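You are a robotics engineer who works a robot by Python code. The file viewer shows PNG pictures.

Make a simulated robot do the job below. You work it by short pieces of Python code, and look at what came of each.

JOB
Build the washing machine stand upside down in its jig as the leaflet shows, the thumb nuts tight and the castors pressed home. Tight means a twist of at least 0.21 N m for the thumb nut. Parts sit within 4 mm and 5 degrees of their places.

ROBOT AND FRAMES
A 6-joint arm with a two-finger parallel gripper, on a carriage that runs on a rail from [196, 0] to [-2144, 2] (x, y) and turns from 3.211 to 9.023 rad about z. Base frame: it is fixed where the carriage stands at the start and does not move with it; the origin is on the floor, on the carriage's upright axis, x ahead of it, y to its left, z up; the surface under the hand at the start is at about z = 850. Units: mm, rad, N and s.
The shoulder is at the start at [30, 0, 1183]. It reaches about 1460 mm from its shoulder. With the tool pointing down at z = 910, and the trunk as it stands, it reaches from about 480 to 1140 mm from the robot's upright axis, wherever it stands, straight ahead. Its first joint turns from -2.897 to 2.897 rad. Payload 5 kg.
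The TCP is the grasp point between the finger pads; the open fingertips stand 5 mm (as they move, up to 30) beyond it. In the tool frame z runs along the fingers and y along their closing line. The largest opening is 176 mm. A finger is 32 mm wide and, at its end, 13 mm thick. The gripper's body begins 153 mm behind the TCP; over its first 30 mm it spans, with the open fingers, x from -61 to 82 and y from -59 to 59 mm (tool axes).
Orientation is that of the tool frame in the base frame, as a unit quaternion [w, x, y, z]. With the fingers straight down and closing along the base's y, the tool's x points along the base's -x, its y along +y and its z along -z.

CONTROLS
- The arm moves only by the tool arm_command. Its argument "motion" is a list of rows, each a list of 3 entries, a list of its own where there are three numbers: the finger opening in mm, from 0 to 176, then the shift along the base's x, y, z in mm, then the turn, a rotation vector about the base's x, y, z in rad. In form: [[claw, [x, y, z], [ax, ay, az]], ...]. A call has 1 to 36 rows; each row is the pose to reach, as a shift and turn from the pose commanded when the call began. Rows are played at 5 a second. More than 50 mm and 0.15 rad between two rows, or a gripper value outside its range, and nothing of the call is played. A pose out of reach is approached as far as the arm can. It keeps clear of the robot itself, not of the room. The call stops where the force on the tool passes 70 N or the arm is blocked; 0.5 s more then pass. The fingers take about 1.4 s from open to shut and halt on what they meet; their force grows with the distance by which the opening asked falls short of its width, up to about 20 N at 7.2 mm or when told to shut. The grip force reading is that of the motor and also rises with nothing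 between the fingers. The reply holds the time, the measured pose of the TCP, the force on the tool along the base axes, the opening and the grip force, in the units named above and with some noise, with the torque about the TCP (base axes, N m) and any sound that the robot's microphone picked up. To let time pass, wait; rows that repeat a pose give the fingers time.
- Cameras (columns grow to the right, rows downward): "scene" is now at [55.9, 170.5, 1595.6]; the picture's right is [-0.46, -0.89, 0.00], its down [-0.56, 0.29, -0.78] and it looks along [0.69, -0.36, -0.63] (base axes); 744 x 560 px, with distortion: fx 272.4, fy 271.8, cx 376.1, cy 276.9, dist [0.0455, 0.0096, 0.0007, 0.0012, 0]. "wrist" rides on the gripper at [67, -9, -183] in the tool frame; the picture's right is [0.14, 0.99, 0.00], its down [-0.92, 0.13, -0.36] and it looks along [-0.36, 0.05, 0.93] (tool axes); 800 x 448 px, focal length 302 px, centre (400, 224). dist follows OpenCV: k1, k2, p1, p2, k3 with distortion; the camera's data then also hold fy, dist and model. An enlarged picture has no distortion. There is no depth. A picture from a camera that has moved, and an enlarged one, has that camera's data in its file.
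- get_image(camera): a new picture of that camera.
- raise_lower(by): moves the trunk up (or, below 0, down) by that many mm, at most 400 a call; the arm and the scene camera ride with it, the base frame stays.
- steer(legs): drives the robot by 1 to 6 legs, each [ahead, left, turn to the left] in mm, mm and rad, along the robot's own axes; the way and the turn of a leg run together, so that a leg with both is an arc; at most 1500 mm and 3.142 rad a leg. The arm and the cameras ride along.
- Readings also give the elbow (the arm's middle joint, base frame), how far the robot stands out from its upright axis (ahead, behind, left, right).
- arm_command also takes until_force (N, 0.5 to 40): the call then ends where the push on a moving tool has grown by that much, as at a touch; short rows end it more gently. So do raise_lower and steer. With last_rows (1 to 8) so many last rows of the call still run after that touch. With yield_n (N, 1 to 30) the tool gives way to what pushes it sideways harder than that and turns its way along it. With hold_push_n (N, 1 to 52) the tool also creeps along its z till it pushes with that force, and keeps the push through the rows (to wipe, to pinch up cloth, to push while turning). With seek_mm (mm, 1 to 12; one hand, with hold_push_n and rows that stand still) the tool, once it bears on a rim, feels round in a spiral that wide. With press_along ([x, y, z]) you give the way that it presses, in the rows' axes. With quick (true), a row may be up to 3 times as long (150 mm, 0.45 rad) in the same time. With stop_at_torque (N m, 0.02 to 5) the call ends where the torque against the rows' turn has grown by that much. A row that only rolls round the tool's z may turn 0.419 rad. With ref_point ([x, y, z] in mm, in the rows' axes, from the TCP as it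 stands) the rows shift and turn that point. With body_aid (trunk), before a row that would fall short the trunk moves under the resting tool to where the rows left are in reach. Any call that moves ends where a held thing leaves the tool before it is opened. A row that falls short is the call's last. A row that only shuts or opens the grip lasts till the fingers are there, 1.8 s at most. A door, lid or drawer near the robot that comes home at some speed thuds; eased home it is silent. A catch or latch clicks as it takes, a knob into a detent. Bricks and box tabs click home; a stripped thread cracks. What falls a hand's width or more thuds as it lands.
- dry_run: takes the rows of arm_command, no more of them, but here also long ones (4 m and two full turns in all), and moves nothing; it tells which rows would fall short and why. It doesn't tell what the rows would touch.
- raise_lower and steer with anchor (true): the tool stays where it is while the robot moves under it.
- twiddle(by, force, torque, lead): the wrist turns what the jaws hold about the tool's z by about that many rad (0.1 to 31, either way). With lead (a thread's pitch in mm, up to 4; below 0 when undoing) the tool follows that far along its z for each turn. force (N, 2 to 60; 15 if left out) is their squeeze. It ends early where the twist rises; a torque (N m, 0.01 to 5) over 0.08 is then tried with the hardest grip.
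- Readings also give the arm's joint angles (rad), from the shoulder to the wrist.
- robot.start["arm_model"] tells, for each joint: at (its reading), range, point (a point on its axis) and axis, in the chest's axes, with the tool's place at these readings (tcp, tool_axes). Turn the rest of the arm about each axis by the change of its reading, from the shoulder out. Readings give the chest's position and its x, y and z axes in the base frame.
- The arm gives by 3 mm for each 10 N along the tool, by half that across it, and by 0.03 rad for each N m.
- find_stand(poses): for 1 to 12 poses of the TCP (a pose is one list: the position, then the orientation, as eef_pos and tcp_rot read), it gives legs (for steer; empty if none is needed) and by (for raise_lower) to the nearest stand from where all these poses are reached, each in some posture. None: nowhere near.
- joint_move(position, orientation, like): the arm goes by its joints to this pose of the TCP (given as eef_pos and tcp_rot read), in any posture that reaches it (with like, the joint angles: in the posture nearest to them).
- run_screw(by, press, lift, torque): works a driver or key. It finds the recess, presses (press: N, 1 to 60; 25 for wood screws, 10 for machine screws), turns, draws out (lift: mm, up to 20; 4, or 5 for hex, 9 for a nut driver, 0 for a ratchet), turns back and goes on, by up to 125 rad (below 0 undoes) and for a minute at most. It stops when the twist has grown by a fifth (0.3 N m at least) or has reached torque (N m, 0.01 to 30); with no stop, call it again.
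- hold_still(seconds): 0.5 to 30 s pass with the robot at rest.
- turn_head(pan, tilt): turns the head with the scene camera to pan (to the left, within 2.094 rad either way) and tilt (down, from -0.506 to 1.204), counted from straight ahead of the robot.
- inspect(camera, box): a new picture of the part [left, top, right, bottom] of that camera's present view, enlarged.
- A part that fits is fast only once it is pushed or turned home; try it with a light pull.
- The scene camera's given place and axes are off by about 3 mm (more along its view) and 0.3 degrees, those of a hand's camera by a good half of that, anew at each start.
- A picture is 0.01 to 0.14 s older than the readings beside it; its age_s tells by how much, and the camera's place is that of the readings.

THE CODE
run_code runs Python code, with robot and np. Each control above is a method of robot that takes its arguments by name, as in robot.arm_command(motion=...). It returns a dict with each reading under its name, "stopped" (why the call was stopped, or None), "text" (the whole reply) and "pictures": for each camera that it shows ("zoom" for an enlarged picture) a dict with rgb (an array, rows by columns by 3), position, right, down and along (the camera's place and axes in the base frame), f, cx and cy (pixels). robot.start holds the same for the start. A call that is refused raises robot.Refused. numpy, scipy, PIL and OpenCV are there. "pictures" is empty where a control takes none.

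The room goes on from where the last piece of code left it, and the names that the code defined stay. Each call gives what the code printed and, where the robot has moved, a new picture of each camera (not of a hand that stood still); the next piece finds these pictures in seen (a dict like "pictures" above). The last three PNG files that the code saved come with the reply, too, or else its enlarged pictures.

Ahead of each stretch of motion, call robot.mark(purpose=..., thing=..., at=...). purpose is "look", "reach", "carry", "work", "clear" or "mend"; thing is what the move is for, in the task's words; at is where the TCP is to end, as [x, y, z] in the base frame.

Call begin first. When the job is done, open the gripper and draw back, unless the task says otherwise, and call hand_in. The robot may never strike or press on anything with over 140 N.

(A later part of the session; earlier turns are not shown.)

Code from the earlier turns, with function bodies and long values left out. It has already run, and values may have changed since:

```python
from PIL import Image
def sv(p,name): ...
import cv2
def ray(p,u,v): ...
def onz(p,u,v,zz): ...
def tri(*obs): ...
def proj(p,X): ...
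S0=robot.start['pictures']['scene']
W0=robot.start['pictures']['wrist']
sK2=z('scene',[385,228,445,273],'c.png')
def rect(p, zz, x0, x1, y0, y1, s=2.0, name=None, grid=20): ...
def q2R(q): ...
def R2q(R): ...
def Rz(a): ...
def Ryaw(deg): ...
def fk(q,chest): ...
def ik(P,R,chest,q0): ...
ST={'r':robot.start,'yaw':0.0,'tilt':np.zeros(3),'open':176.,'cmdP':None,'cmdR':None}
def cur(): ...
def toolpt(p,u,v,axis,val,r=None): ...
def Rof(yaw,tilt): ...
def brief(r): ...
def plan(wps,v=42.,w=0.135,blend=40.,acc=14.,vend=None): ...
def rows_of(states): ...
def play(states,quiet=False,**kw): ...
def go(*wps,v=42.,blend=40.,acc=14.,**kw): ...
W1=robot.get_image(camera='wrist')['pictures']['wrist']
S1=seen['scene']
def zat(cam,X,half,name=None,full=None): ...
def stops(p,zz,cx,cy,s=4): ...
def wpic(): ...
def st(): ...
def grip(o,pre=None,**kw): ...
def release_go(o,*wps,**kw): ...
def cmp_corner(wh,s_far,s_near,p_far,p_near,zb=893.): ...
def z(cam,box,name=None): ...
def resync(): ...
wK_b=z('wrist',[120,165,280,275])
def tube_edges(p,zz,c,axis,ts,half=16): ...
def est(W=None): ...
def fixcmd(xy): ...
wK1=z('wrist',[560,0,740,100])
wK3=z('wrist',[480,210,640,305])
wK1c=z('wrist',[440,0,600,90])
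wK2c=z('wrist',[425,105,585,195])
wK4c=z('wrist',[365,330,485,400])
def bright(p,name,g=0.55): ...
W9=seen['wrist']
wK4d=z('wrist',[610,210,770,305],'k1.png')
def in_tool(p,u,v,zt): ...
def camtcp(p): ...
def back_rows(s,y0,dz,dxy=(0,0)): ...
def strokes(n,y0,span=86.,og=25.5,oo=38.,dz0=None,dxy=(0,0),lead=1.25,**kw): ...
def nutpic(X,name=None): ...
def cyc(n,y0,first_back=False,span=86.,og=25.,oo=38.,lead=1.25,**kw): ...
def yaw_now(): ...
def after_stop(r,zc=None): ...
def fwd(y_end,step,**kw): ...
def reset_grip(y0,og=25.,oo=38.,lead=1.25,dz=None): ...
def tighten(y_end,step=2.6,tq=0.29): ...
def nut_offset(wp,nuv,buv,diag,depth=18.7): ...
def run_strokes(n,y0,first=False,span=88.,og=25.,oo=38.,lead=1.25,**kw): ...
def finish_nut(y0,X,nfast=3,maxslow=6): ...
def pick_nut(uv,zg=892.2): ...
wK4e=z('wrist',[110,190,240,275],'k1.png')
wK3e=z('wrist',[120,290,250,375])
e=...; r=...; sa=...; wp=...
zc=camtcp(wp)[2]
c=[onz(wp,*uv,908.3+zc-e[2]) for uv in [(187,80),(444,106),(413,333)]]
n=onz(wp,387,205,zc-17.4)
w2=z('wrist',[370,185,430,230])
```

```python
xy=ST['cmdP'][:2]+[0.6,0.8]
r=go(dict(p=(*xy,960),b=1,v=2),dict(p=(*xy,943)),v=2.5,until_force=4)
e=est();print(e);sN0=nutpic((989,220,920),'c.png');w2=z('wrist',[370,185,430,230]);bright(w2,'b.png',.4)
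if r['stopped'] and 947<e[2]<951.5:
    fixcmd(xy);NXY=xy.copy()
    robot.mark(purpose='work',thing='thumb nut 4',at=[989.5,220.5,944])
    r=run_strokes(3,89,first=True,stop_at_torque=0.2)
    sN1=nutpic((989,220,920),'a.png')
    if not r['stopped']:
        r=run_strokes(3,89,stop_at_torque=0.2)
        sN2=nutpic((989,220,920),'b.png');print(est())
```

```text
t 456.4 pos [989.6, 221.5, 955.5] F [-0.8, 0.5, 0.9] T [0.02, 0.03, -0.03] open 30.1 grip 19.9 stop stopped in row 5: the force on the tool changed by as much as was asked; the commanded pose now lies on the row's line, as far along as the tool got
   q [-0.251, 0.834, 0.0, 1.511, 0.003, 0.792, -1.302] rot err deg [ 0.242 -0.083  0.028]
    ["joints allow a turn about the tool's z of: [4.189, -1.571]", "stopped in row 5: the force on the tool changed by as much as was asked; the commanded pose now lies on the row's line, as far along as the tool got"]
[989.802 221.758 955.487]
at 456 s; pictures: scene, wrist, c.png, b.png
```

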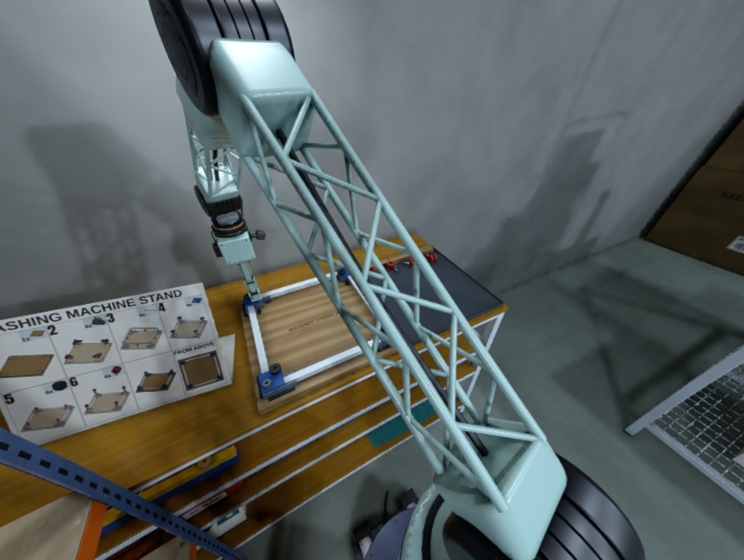

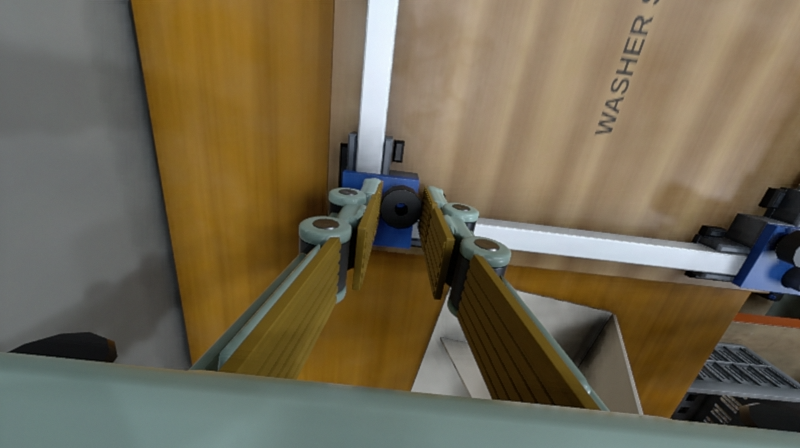

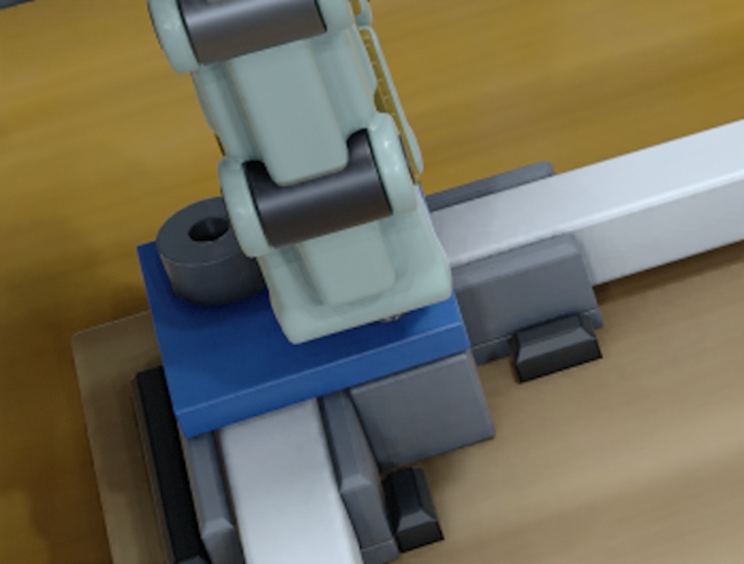

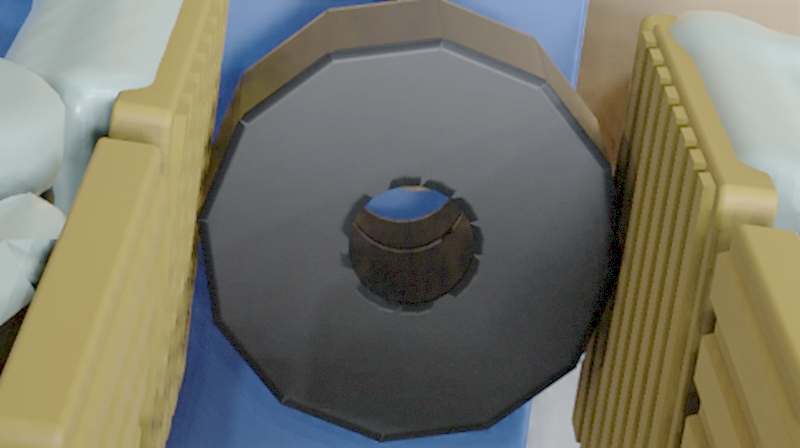

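```python
fixcmd(xy);xy=xy+np.array([-0.3,-1.2])
robot.mark(purpose='carry',thing='thumb nut 4',at=[989.5,220.5,949])
r=go(dict(p=(*xy,ST['cmdP'][2]+0.6),b=0.3,v=1.0),dict(p=(*xy,943)),v=2.2,until_force=4)
e=est();print(e);sN0=nutpic((989,220,920),'c.png');w2=z('wrist',[370,185,430,230]);bright(w2,'b.png',.4)
if r['stopped'] and 947<e[2]<951.5:
    fixcmd(xy);NXY=xy.copy()
    robot.mark(purpose='work',thing='thumb nut 4',at=[989.5,220.5,944])
    r=run_strokes(3,89,first=True,stop_at_torque=0.2)
    sN1=nutpic((989,220,920),'a.png')
    if not r['stopped']:
        r=run_strokes(3,89,stop_at_torque=0.2)
        sN2=nutpic((989,220,920),'b.png');print(est())
```

```text
t 457.8 pos [989.7, 218.8, 955.1] F [-1.0, 0.0, -0.2] T [0.02, 0.0, 0.02] open 30.1 grip 19.2 stop stopped in row 4: the force on the tool changed by as much as was asked; the commanded pose now lies on the row's line, as far along as the tool got
   q [-0.25, 0.836, 0.0, 1.511, 0.003, 0.792, -1.304] rot err deg [ 0.162 -0.001  0.028]
    ["joints allow a turn about the tool's z of: [4.189, -1.571]", "stopped in row 4: the force on the tool changed by as much as was asked; the commanded pose now lies on the row's line, as far along as the tool got"]
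[990.121 219.38  955.395]
at 458 s; pictures: scene, wrist, c.png, b.png
```

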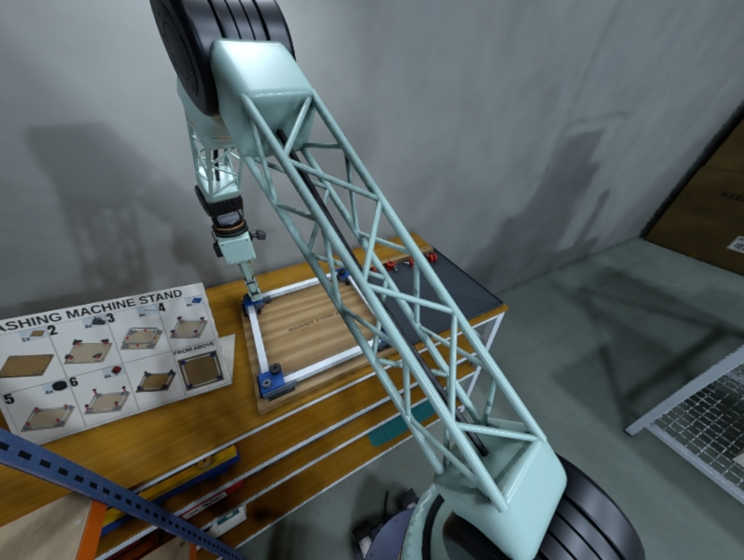

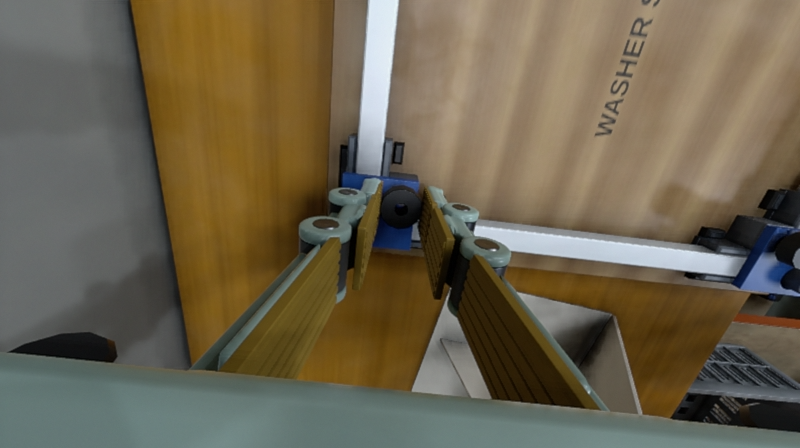

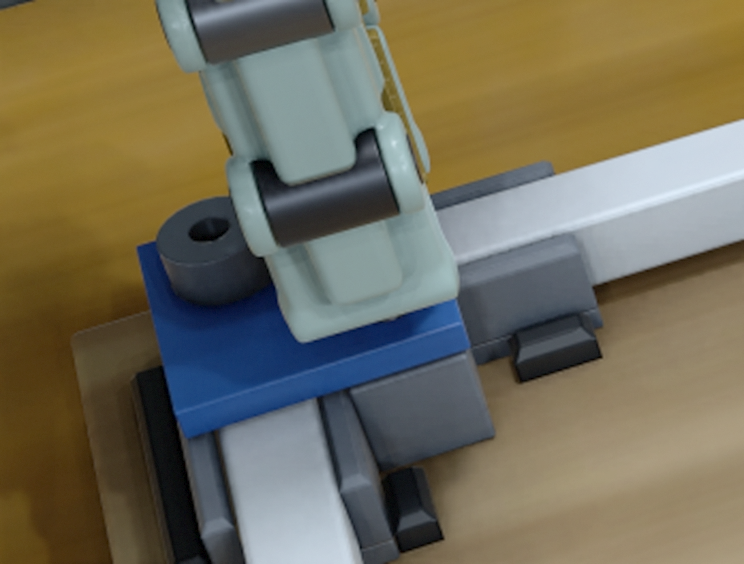

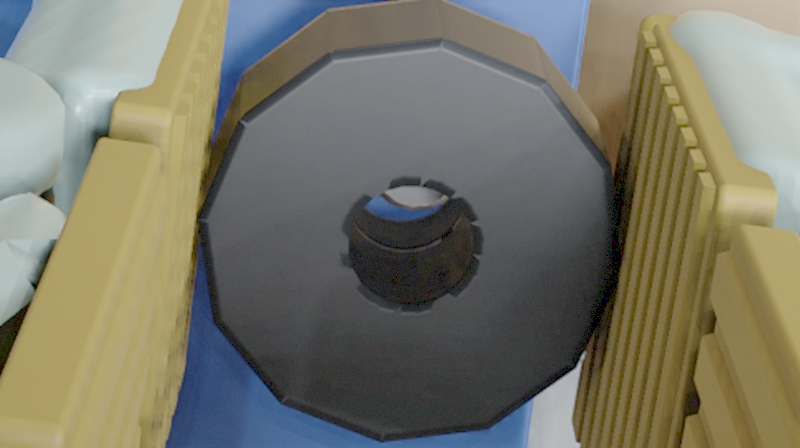

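```python
fixcmd(xy);xy=xy+np.array([-1.0,-0.3])
r=go(dict(p=(*xy,ST['cmdP'][2]+0.6),b=0.3,v=1.0),dict(p=(*xy,943)),v=2.2,until_force=4)
e=est();print(e);sN0=nutpic((989,220,920),'c.png');w2=z('wrist',[370,185,430,230]);bright(w2,'b.png',.4)
if r['stopped'] and 947<e[2]<951.5:
    fixcmd(xy);NXY=xy.copy()
    robot.mark(purpose='work',thing='thumb nut 4',at=[989,220,944])
    r=run_strokes(3,89,first=True,stop_at_torque=0.2)
    sN1=nutpic((989,220,920),'a.png')
    if not r['stopped']:
        r=run_strokes(3,89,stop_at_torque=0.2)
        sN2=nutpic((989,220,920),'b.png');print(est())
```

```text
t 459.5 pos [989.9, 219.8, 949.5] F [-0.3, 1.5, -0.2] T [0.03, 0.11, -0.03] open 30.1 grip 19.6 stop stopped in row 6: the force on the tool changed by as much as was asked; the commanded pose now lies on the row's line, as far along as the tool got
   q [-0.25, 0.841, 0.0, 1.515, 0.005, 0.787, -1.306] rot err deg [0.244 0.079 0.028]
    ["joints allow a turn about the tool's z of: [4.189, -1.571]", "stopped in row 6: the force on the tool changed by as much as was asked; the commanded pose now lies on the row's line, as far along as the tool got"]
[989.943 219.761 949.449]
t 469.3 pos [987.7, 219.1, 948.7] F [0.3, -0.6, 0.1] T [0.0, -0.03, 0.02] open 30.1 grip 11.4 stop None
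   q [-0.251, 0.84, 0.0, 1.517, -0.002, 0.784, 0.237] rot err deg [-0.115 -0.001  0.031]
    ["joints allow a turn about the tool's z of: [2.793, -3.142]"]
t 481.3 pos [987.7, 219.1, 948.3] F [0.9, 1.1, 0.3] T [0.07, 0.02, -0.04] open 29.3 grip 9.0 stop None
   q [-0.253, 0.841, 0.0, 1.517, -0.005, 0.785, 0.237] rot err deg [-0.229 -0.002  0.26 ]
    ["joints allow a turn about the tool's z of: [2.793, -3.142]"]
[988.147 219.57  948.281]
at 481 s; pictures: scene, wrist, c.png, a.png, b.png
```

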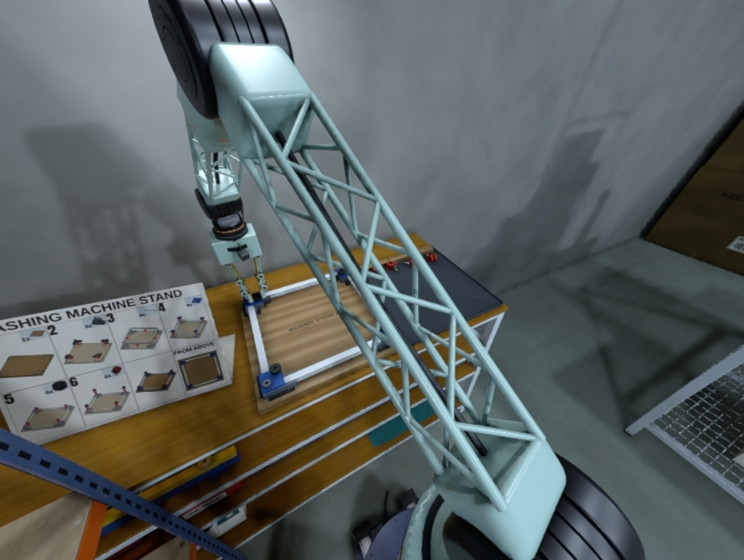

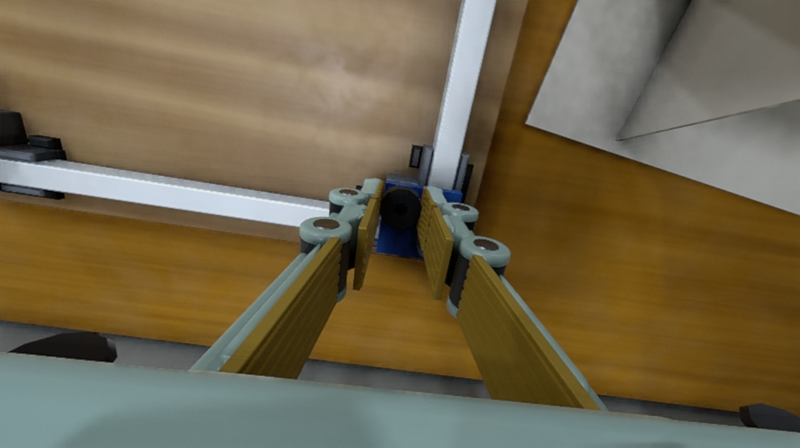

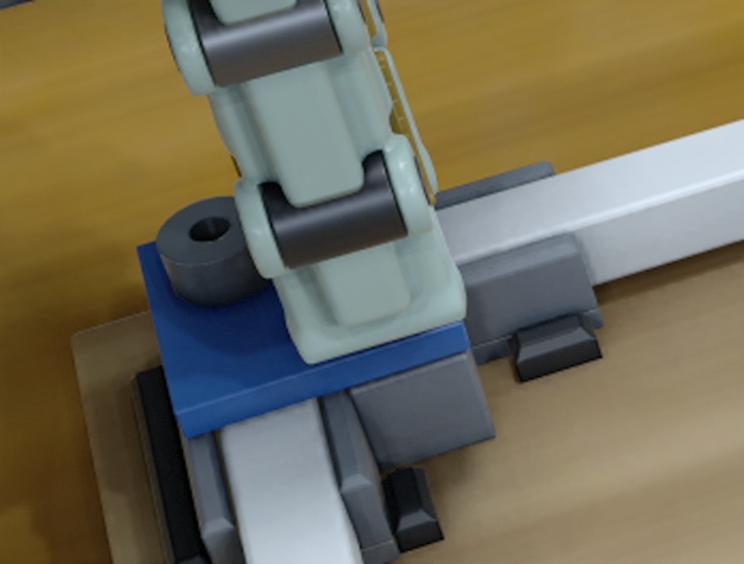

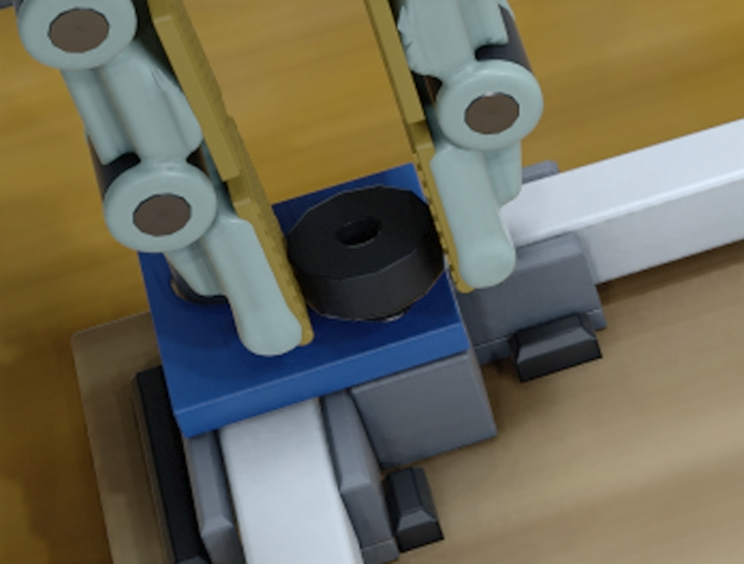

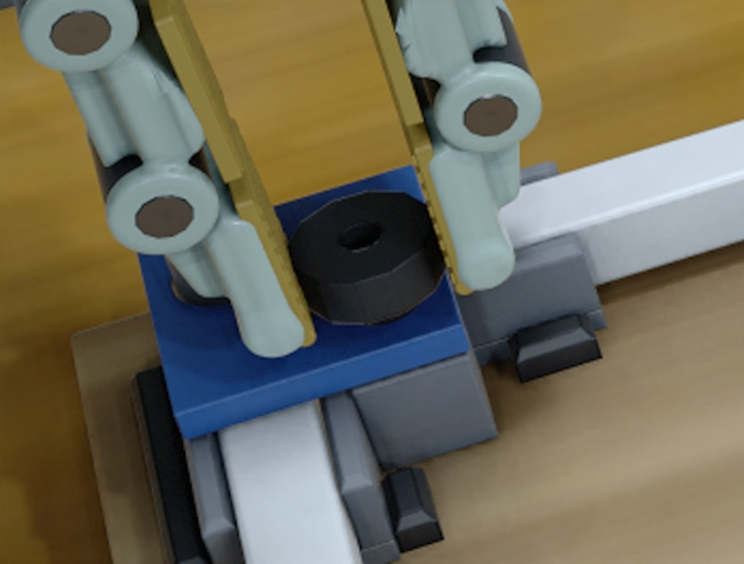

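```python
r=finish_nut(89,(989,220,920),maxslow=4)
```

```text
t 492.8 pos [988.3, 219.4, 948.8] F [-0.2, 0.1, -0.4] T [0.02, 0.01, 0.0] open 27.9 grip 6.6 stop None
   q [-0.251, 0.843, 0.0, 1.517, 0.0, 0.782, 0.232] rot err deg [0.   0.   0.26]
    ["joints allow a turn about the tool's z of: [2.793, -3.142]"]
t 504.2 pos [987.8, 219.0, 946.1] F [-1.3, 0.1, 0.1] T [0.01, 0.0, -0.01] open 28.5 grip 9.5 stop None
   q [-0.251, 0.843, 0.0, 1.517, 0.0, 0.782, 0.234] rot err deg [-0.001  0.115  0.146]
    ["joints allow a turn about the tool's z of: [2.793, -3.142]"]
t 515.2 pos [987.8, 219.7, 943.4] F [2.0, 2.4, 0.9] T [0.07, -0.1, 0.04] open 29.4 grip 9.5 stop None
   q [-0.251, 0.843, 0.0, 1.524, -0.002, 0.771, 0.234] rot err deg [ 0.003 -0.344  0.375]
    ["joints allow a turn about the tool's z of: [2.793, -3.142]"]
   regrip: open 29.4 Tz 0.0
t 520.7 pos [987.9, 220.0, 943.5] F [0.3, 0.0, -0.9] T [0.03, 0.04, 0.03] open 29.4 grip 20.0 stop None
   q [-0.253, 0.845, 0.0, 1.517, -0.005, 0.78, 0.241] rot err deg [-0.115 -0.001  0.031]
    ["joints allow a turn about the tool's z of: [2.793, -3.142]"]
   regrip: open 29.4 Tz -0.03
t 527.5 pos [987.7, 220.0, 943.3] F [-0.2, -0.9, 1.1] T [-0.02, 0.03, 0.14] open 29.4 grip 19.2 stop None
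   q [-0.251, 0.845, 0.0, 1.52, 0.0, 0.777, 0.227] rot err deg [ 0.116 -0.114  0.375]
    ["joints allow a turn about the tool's z of: [2.793, -3.142]"]
   regrip: open 29.7 Tz 0.05
t 532.9 pos [988.8, 220.7, 943.4] F [0.0, -1.6, -0.4] T [-0.01, -0.03, -0.09] open 27.6 grip 19.7 stop stopped in row 8: the torque grew by the amount asked; the commanded pose is now the measured one
   q [-0.251, 0.845, 0.0, 1.52, 0.002, 0.775, -0.408] rot err deg [ 0.119 -0.232 36.812]
    ["joints allow a turn about the tool's z of: [3.316, -2.618]", 'stopped in row 8: the torque grew by the amount asked; the commanded pose is now the measured one']
   yaw 37.81204630512138
at 533 s; pictures: scene, wrist, b.png, a.png
```

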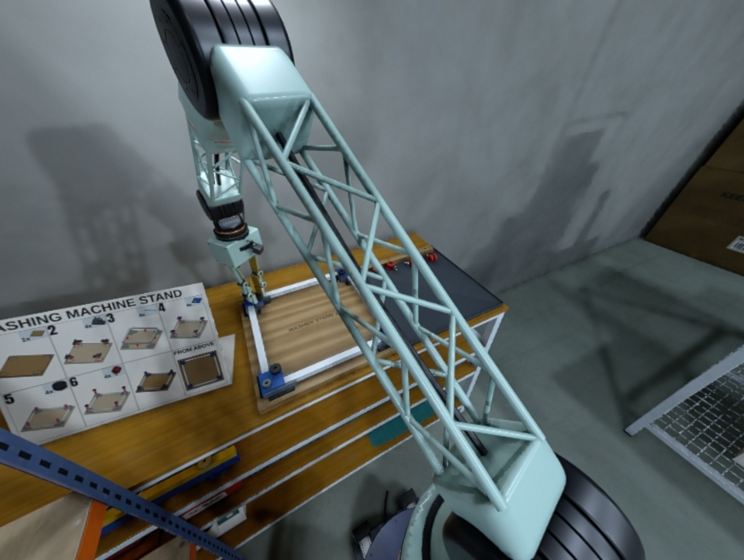

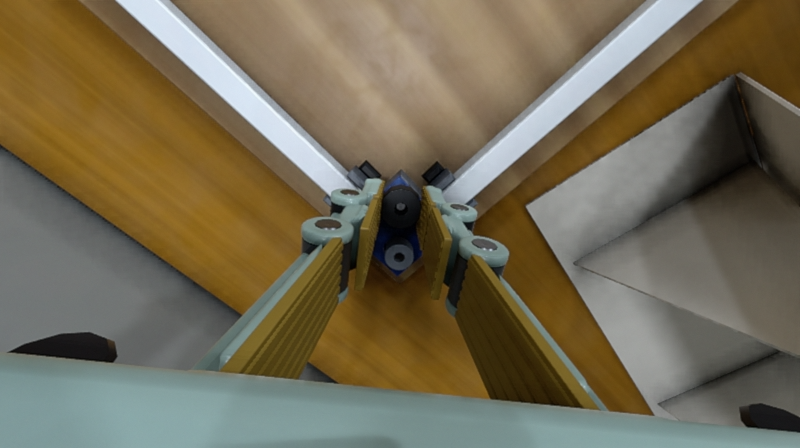

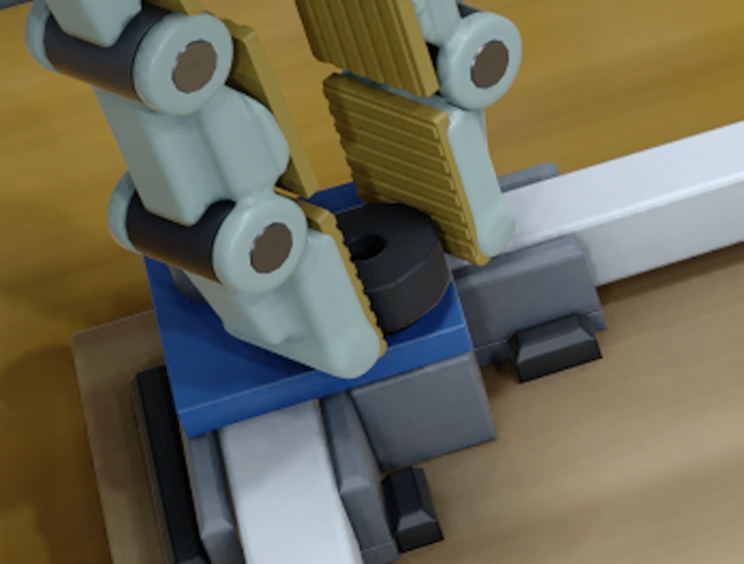

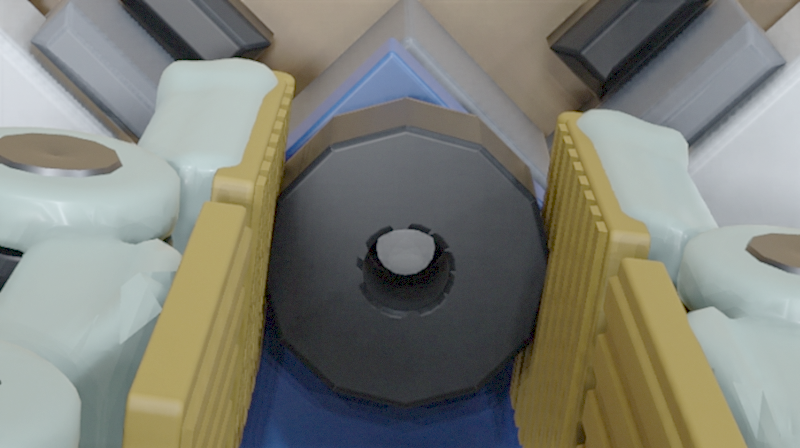

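```python
CH=np.array([108.5,0.3,1183.])
qn=np.array(ST['r']['joint angles']);print('fk check',fk(qn,CH)[0],est())
def iks(P,R,seeds=None):
    out=[]
    for q5,q6,q7 in [(0,1,0),(0,1,2.5),(0,1,-2.5),(0,-1,0),(0,-1,2.5),(0,-1,-2.5),(1.5,1,1),(-1.5,1,-1),(1.5,-1,1),(-1.5,-1,1),(1.5,1,-2),(-1.5,1,2),(1.5,-1,-2),(-1.5,-1,-2)]:
        q,er=ik(np.array(P,float),R,CH,[0,0.8,0,1.8,q5,q6,q7])
        if er<0.5 and not any(np.abs(q-o).max()<0.02 for o in out): out.append(q)
    return out
T={'K1 pick':((984,-260,885),-170,-20),'K2 pick':((992,-333,885),-180,-20),'K3 pick':((955,-440,885),50,-45),'K4 pick':((945,-530,885),0,-45),
'FL -90':((1018,235,955),-90,70),'FR 180':((1000,-131,955),180,70),'FR -170':((1000,-131,955),-170,70),'FR -90':((1018,-145,955),-90,70),'NR 90':((637,-120,955),90,45),'NL -90':((638,235,955),-90,70)}
for k,(P,y,t) in T.items():
    print(k);[print('    ',q) for q in iks(P,Rof(y,(0,t,0)))]
print('K4')
sv(wK4c,'a.png');sv(wK1c,'b.png');sv(wK3e,'c.png')
```

```text
fk check [989.071 218.712 943.573] [989.444 220.435 943.952]
K1 pick
     [ 0.246  1.07   0.     1.174 -0.149  1.223  2.795]
K2 pick
     [ 0.332  1.128  0.     1.028 -0.115  1.318  2.857]
K3 pick
     [ 0.751  1.053  0.     1.432  0.992  1.004 -2.334]
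     [ 0.751  1.053  0.     1.431 -2.15  -1.004  0.809]
K4 pick
     [ 0.748  0.934  0.     1.794 -1.194 -0.544  0.557]
     [ 0.748  0.934  0.     1.794  1.948  0.544 -2.585]
FL -90
     [0.089 1.088 0.    1.497 1.309 1.322 0.574]
     [ 0.089  1.088  0.     1.497 -1.833 -1.322 -2.567]
FR 180
FR -170
     [ 0.324  0.922  0.     2.233  2.646  1.233 -0.007]
FR -90
     [0.48  1.216 0.    1.132 0.989 1.641 0.687]
     [ 0.48   1.216  0.     1.132 -2.153 -1.641 -2.455]
NR 90
     [-0.227  0.683  0.     2.412 -1.3    0.797 -0.063]
NL -90
     [ 0.155  0.922  0.     2.398  1.482  1.2   -0.189]
     [ 0.155  0.922  0.     2.398 -1.66  -1.2    2.953]
K4
at 533 s; pictures: a.png, b.png, c.png
```

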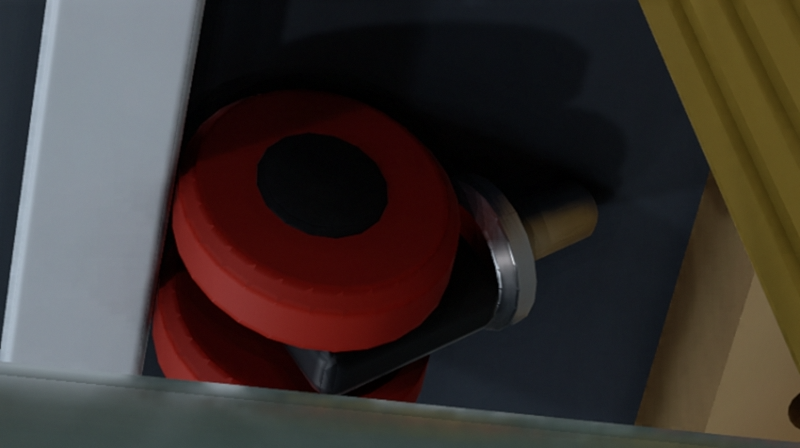

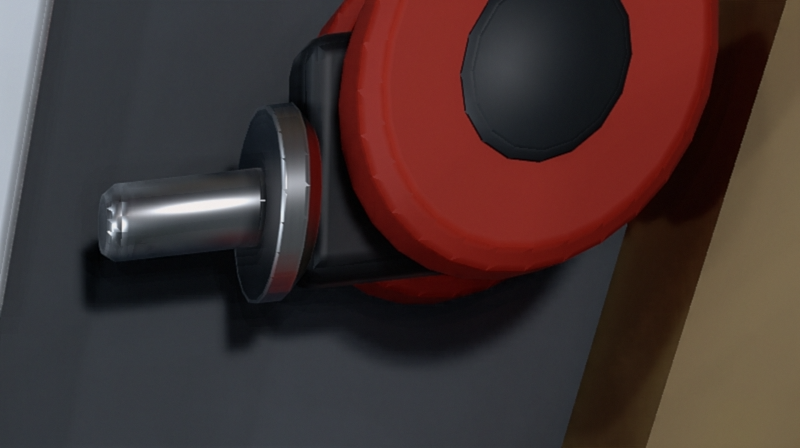

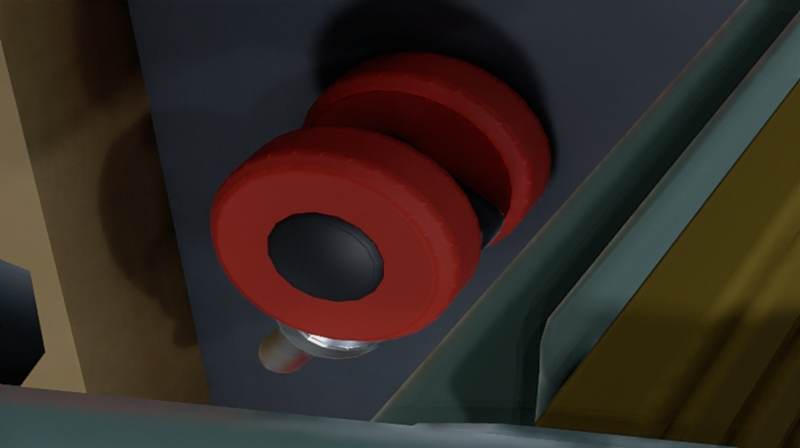

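```python
print('K4 hub+',*tri((wK4c,322,185),(wK4d,350,138)))
print('K4 body corner',*tri((wK4c,328,372),(wK4d,420,283),(wK4e,305,265)))
print('K1 hub',*tri((wK1,525,148),(wK1c,546,68)))
print('K1 tip',*tri((wK1,127,268),(wK1c,108,223)))
print('K3 hub',*tri((wK3,358,309),(wK_b,330,303),(wK3e,326,256)))
# castor frame: origin = wheel centre, a = along stem, l = towards the stem's side, w = axle
KM=dict(R=18.5,W=14.0,w0=5.0,hub=8.5,off=7.5,fl0=21.7,fl1=25.2,fr=10.,sr=3.9,tip=44.)
def circ(c,u,v,r,n=48):
    t=np.linspace(0,2*np.pi,n+1);return c+r*(np.outer(np.cos(t),u)+np.outer(np.sin(t),v))
def castor_lines(c,a,l):
    c=np.array(c,float);w=np.cross(a,l);K=KM;L=[]
    for s in (1,-1):
        L+=[circ(c+s*w*(K['W']-2),a,l,K['R']),circ(c+s*w*(K['w0']+2),a,l,K['R']),circ(c+s*w*K['W'],a,l,K['hub'])]
    o=c+l*K['off']
    L+=[circ(o+a*K['fl0'],l,w,K['fr']),circ(o+a*K['fl1'],l,w,K['fr']),circ(o+a*K['fl1'],l,w,K['sr']),circ(o+a*(K['tip']-1),l,w,K['sr']),np.array([o+a*K['fl1'],o+a*K['tip']])]
    return L
def overlay(p,L,name=None,g=0.6,col=(0,255,0)):
    im=(255*(np.asarray(p['rgb'])/255.)**g).astype(np.uint8).copy()
    for l in L: cv2.polylines(im,[np.round(proj(p,l)*8).astype(np.int32)],False,col,1,cv2.LINE_AA,3)
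    if name: Image.fromarray(im).save(name)
    return im
def flat(deg): 
    t=np.radians(deg);return np.array([np.cos(t),np.sin(t),0]),np.array([-np.sin(t),np.cos(t),0])
ims=[overlay(wK_b,castor_lines((961.3,-433.7,871),*flat(50))),overlay(wK3,castor_lines((961.3,-433.7,871),*flat(50))),overlay(wK2c,castor_lines((992.5,-332.5,871),*flat(180))),overlay(wK1c,castor_lines((988,-262,871),*flat(-170)))]
Image.fromarray(np.vstack([np.hstack(ims[:2]),np.hstack(ims[2:])])).save('a.png')
```

```text
K4 hub+ [ 953.294 -513.346  874.379] [1.1, 1.1]
K4 body corner [ 955.949 -528.217  890.605] [0.8, 0.7, 0.3]
K1 hub [ 989.193 -259.198  879.595] [0.0, 0.0]
K1 tip [ 947.244 -277.693  864.946] [0.3, 0.3]
K3 hub [ 961.638 -434.151  885.   ] [0.3, 0.6, 0.8]
at 533 s; pictures: a.png
```

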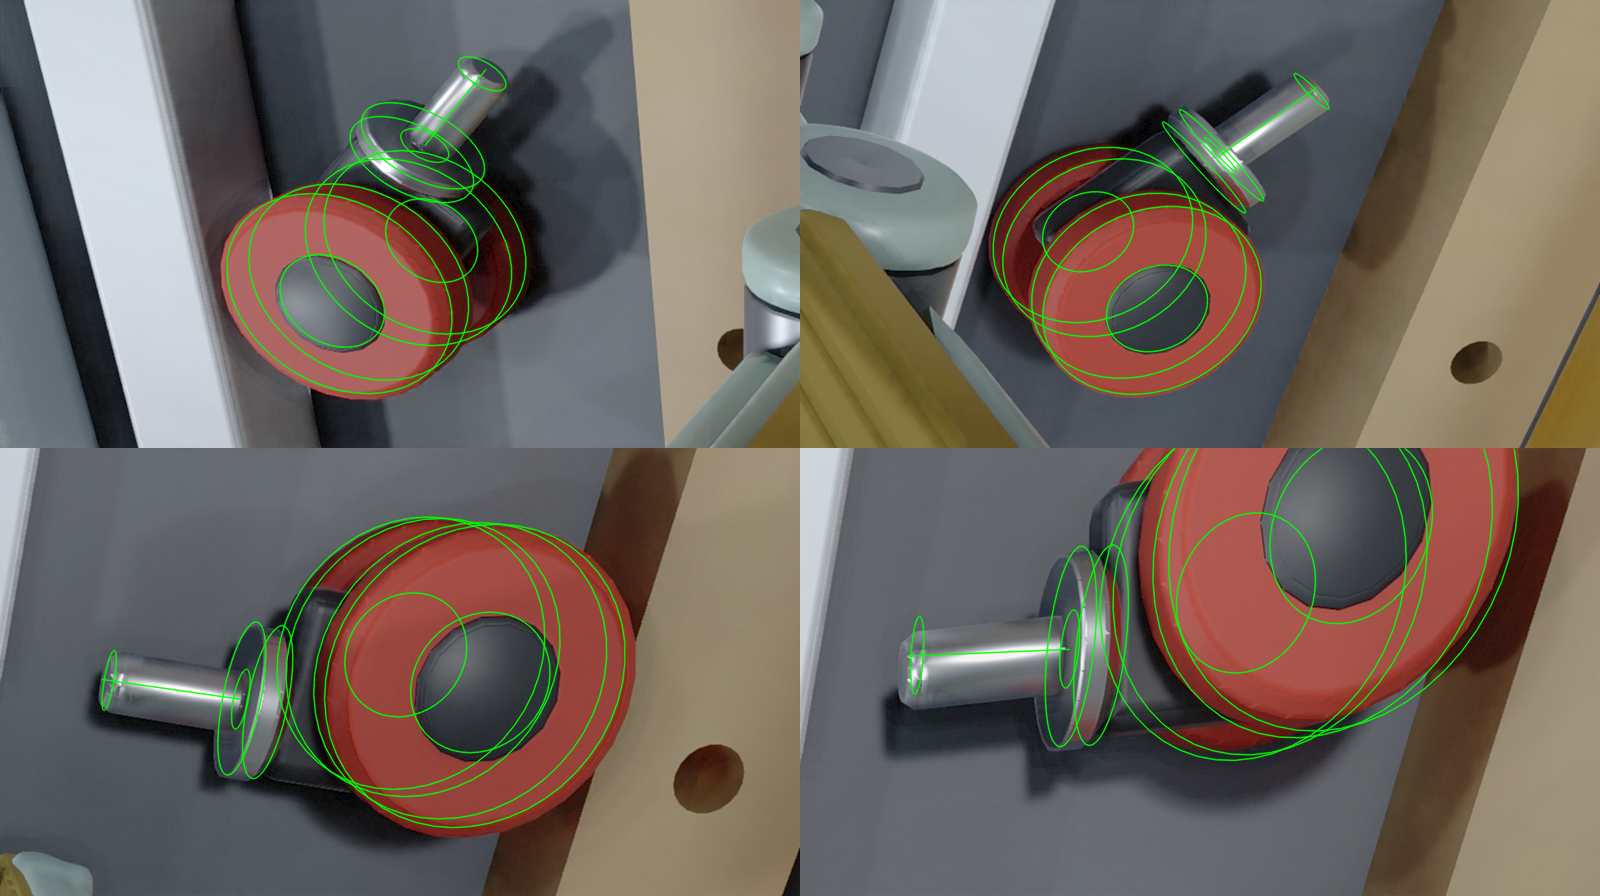

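```python
KM.update(R=18.9,off=8.0,tip=44.5,W=14.2)
def ony(p,u,v,yy):
    o,d=ray(p,u,v);return o+d*(yy-o[1])/d[1]
print('tip',ony(wK4c,592,213,-528),'flange',ony(wK4c,500,252,-528))
def stand(az,el):
    az=np.radians(az);el=np.radians(el);h=np.array([np.cos(az),np.sin(az),0]);up=np.array([0,0,1.])
    return h*np.cos(el)-up*np.sin(el),h*np.sin(el)+up*np.cos(el)
L=castor_lines((953.3,-528,874.4),*stand(0,31))
ims=[overlay(q,L) for q in (wK4c,wK4d,wK4e)]+[overlay(sK2,castor_lines((953.3+4.5,-528-2,874.4),*stand(0,31)))[:448]]
ims[3]=np.pad(ims[3],((0,0),(0,56),(0,0)))
Image.fromarray(np.vstack([np.hstack(ims[:2]),np.hstack(ims[2:])])).save('a.png')
```

```text
tip [ 995.83  -528.     860.805] flange [ 981.256 -528.     869.598]
at 533 s; pictures: a.png
```

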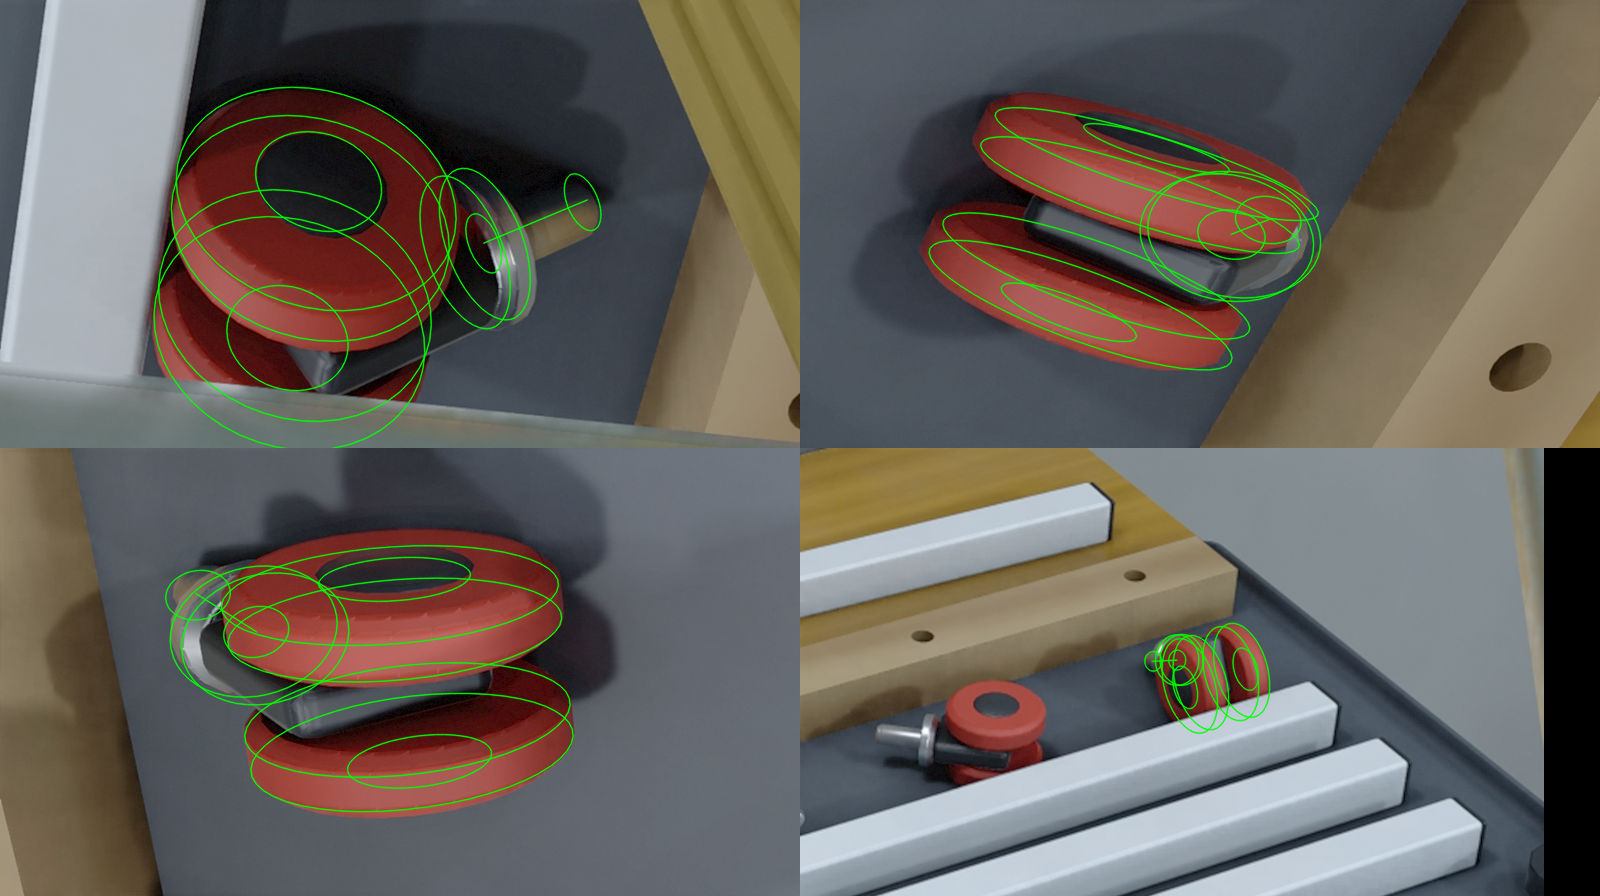

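```python
def az_line(p,u,v):
    o,d=ray(p,u,v);return o[:2],d[:2]/np.linalg.norm(d[:2])
def meet(a,b):
    t=np.linalg.solve(np.array([a[1],-b[1]]).T,b[0]-a[0]);return a[0]+a[1]*t[0]
print('post',meet(az_line(W0,790,243),az_line(S0,5,372)),meet(az_line(W1,790,110),az_line(S0,5,372)),meet(az_line(W1,790,110),az_line(S1,5,440)))
print('shelf corner',tri((W0,628,168),(S0,107,440)),tri((W1,622,98),(S1,72,510)))
def grasp_pose(c,a,yaw,tilt,shift,t):
    R=Rof(yaw,(0,tilt,0));return np.array(c,float)+np.array(shift,float)-(29-t)*R[:,2],R
KS={'K3':(np.array([961.5,-433.9,870.3]),*flat(50)),'K1':(np.array([987.3,-260.5,870.3]),*flat(191)),'K2':(np.array([992.7,-333.2,870.3]),*flat(180.5)),'K4':(np.array([953.3,-528,874.2]),*stand(0,31))}
def hand_pts(o=50):
    pts=[]
    for s in (1,-1):
        for x in (-16,0,16):
            for zz in (29,15,0): pts+=[(x,s*o/2,zz),(x,s*(o/2+12),zz-1)]
        for x in (-20,20):
            for zz in (-10,-20,-60,-70): pts+=[(x,s*(o/2+3),zz),(x,s*(o/2+28),zz)]
    for x in (-61,61):
        for y in (-59,0,59):
            for zz in (-153,-200,-263): pts.append((x,y,zz))
    for x in (70,118):
        for y in (-40,25):
            for zz in (-160,-230): pts.append((x,y,zz))
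    for y in (-30,30):
        for zz in (-195,-255): pts.append((-88,y,zz))
    return np.array(pts,float)
def lowest(P,R,o=50):
    X=P+hand_pts(o)@R.T;return X[:,2].min(),X[:,0].max()
T={'K3 pick':(*grasp_pose(KS['K3'][0],0,-130,45,(0,0,3.5),8),),'K4 pick':(*grasp_pose(KS['K4'][0],0,-180,35,(2,0,0),9),),
   'NR':(np.array([629,-120,965.]),Rof(-90,(0,-45,0))),'NL':(np.array([638,255,965.]),Rof(-90,(0,-24,0))),'FR':(np.array([1000,-123,958.]),Rof(-176,(0,70,0))),'FR180':(np.array([1000,-123,958.]),Rof(-179,(0,70,0)))}
for k,(P,R) in T.items():
    print(k,P,lowest(P,R));[print('    ',q) for q in iks(P,R)]
```

```text
post [564.114 562.897] [554.935 555.81 ] [557.211 538.874]
shelf corner (array([536.987, 540.175, 943.365]), [13.4, 13.4]) (array([547.127, 550.411, 911.708]), [40.7, 40.7])
K3 pick [ 951.955 -445.275  888.649] (np.float64(856.8294372515228), np.float64(1000.2975923818592))
     [0.757 1.05  0.    1.428 0.985 1.011 0.812]
     [ 0.757  1.05   0.     1.427 -2.157 -1.011 -2.329]
K4 pick [ 943.828 -528.     890.583] (np.float64(857.6504086197823), np.float64(973.5686206357833))
     [0.71  0.904 0.    1.72  1.496 0.384 1.038]
     [ 0.71   0.904  0.     1.72  -1.647 -0.385 -2.103]
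NR [ 629. -120.  965.] (np.float64(933.1801948466053), np.float64(688.0))
     [-0.231  0.662  0.     2.428  1.851 -0.799 -0.071]
NL [638. 255. 965.] (np.float64(931.9993954391517), np.float64(697.0))
     [-0.663  0.617  0.     2.133 -0.505  0.725  2.67 ]
     [-0.663  0.617  0.     2.133  2.637 -0.725 -0.471]
FR [1000. -123.  958.] (np.float64(933.046333910981), np.float64(1034.3876075616688))
     [ 0.258  0.915  0.     2.267  2.818  1.26  -0.014]
FR180 [1000. -123.  958.] (np.float64(933.046333910981), np.float64(1033.1547345233512))
at 533 s; pictures: none, as the robot has not moved
```

```python
def path_report(S,q0=None,o=None):
    q=np.array(ST['r']['joint angles']) if q0 is None else q0;Q=[];low=[];xm=[]
    for s in S:
        R=Rof(s[3],s[4:7]);q,er=ik(s[:3],R,CH,q);Q.append(np.r_[q,er]);l,x=lowest(s[:3],R,max(s[7],38));low.append(l);xm.append(max(x,(s[:3]-333*R[:,2])[0]+92))
    Q=np.array(Q);print('rows',len(S),'ik err',Q[:,7].max().round(1),'max step',np.abs(np.diff(Q[:,:7],axis=0)).max(0).round(2),'end',Q[-1,:7].round(2))
    print('   q min',Q[:,:7].min(0).round(2),'max',Q[:,:7].max(0).round(2),'xmax',round(max(xm)));print('   low',np.round(low).astype(int));return Q[-1,:7]
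def side_grasp(k,al=20.):
    c,a,l=KS[k];yaw=np.degrees(np.arctan2(a[1],a[0]))
    if yaw>120: yaw-=360
    P,R=grasp_pose(c,a,yaw,-al,6*a,8);return P,yaw
P3,y3=side_grasp('K3');print(P3,y3,lowest(P3,Rof(y3,(0,-20,0))))
ST['cmdP']=est();ST['cmdR']=cur()[1]
wps=[dict(d=(0,0,30),b=12,v=20),dict(p=(975,100,985),b=30),dict(p=P3+[0,0,70],yaw=y3,tilt=(0,-20,0),o=51,b=30),dict(p=P3+[0,0,4],v=14)]
ST['open']=42;path_report(plan(wps));ST['open']=0
robot.mark(purpose='reach',thing='castor 3',at=list(P3))
r=release_go(42,*wps)
wp=z('wrist',[310,140,490,260]);sa=zat('scene',KS['K3'][0],16);e=est();print(e)
overlay(wp,castor_lines(*KS['K3']),'a.png');bright(sa,'b.png',.7);nutpic((989,220,920),'c.png');
```

```text
[ 960.74  -434.806  890.034] 50.0 (np.float64(857.310136740502), np.float64(1011.2223009923446))
rows 22 ik err 0.0 max step [0.06 0.03 0.   0.06 0.05 0.05 0.12] end [ 0.61  0.96  0.    1.43  0.5   0.79 -1.84]
   q min [-0.25  0.73  0.    1.42  0.    0.63 -1.84] max [ 0.61  0.96  0.    1.7   0.5   0.84 -0.41] xmax 1081
   low [926 945 949 953 955 953 951 949 946 944 942 940 938 935 933 931 929 917 899 885 871 861]
t 537.8 pos [960.8, -435.2, 894.9] F [-0.4, -0.6, -1.1] T [0.02, 0.02, -0.03] open 50.4 grip 0.1 stop None
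   q [0.609, 0.96, 0.0, 1.424, 0.497, 0.791, -1.841] rot err deg [0.035 0.052 0.122]
    ["joints allow a turn about the tool's z of: [4.712, -1.047]"]
[ 961.428 -435.646  894.874]
at 538 s; pictures: scene, wrist, a.png, b.png, c.png
```

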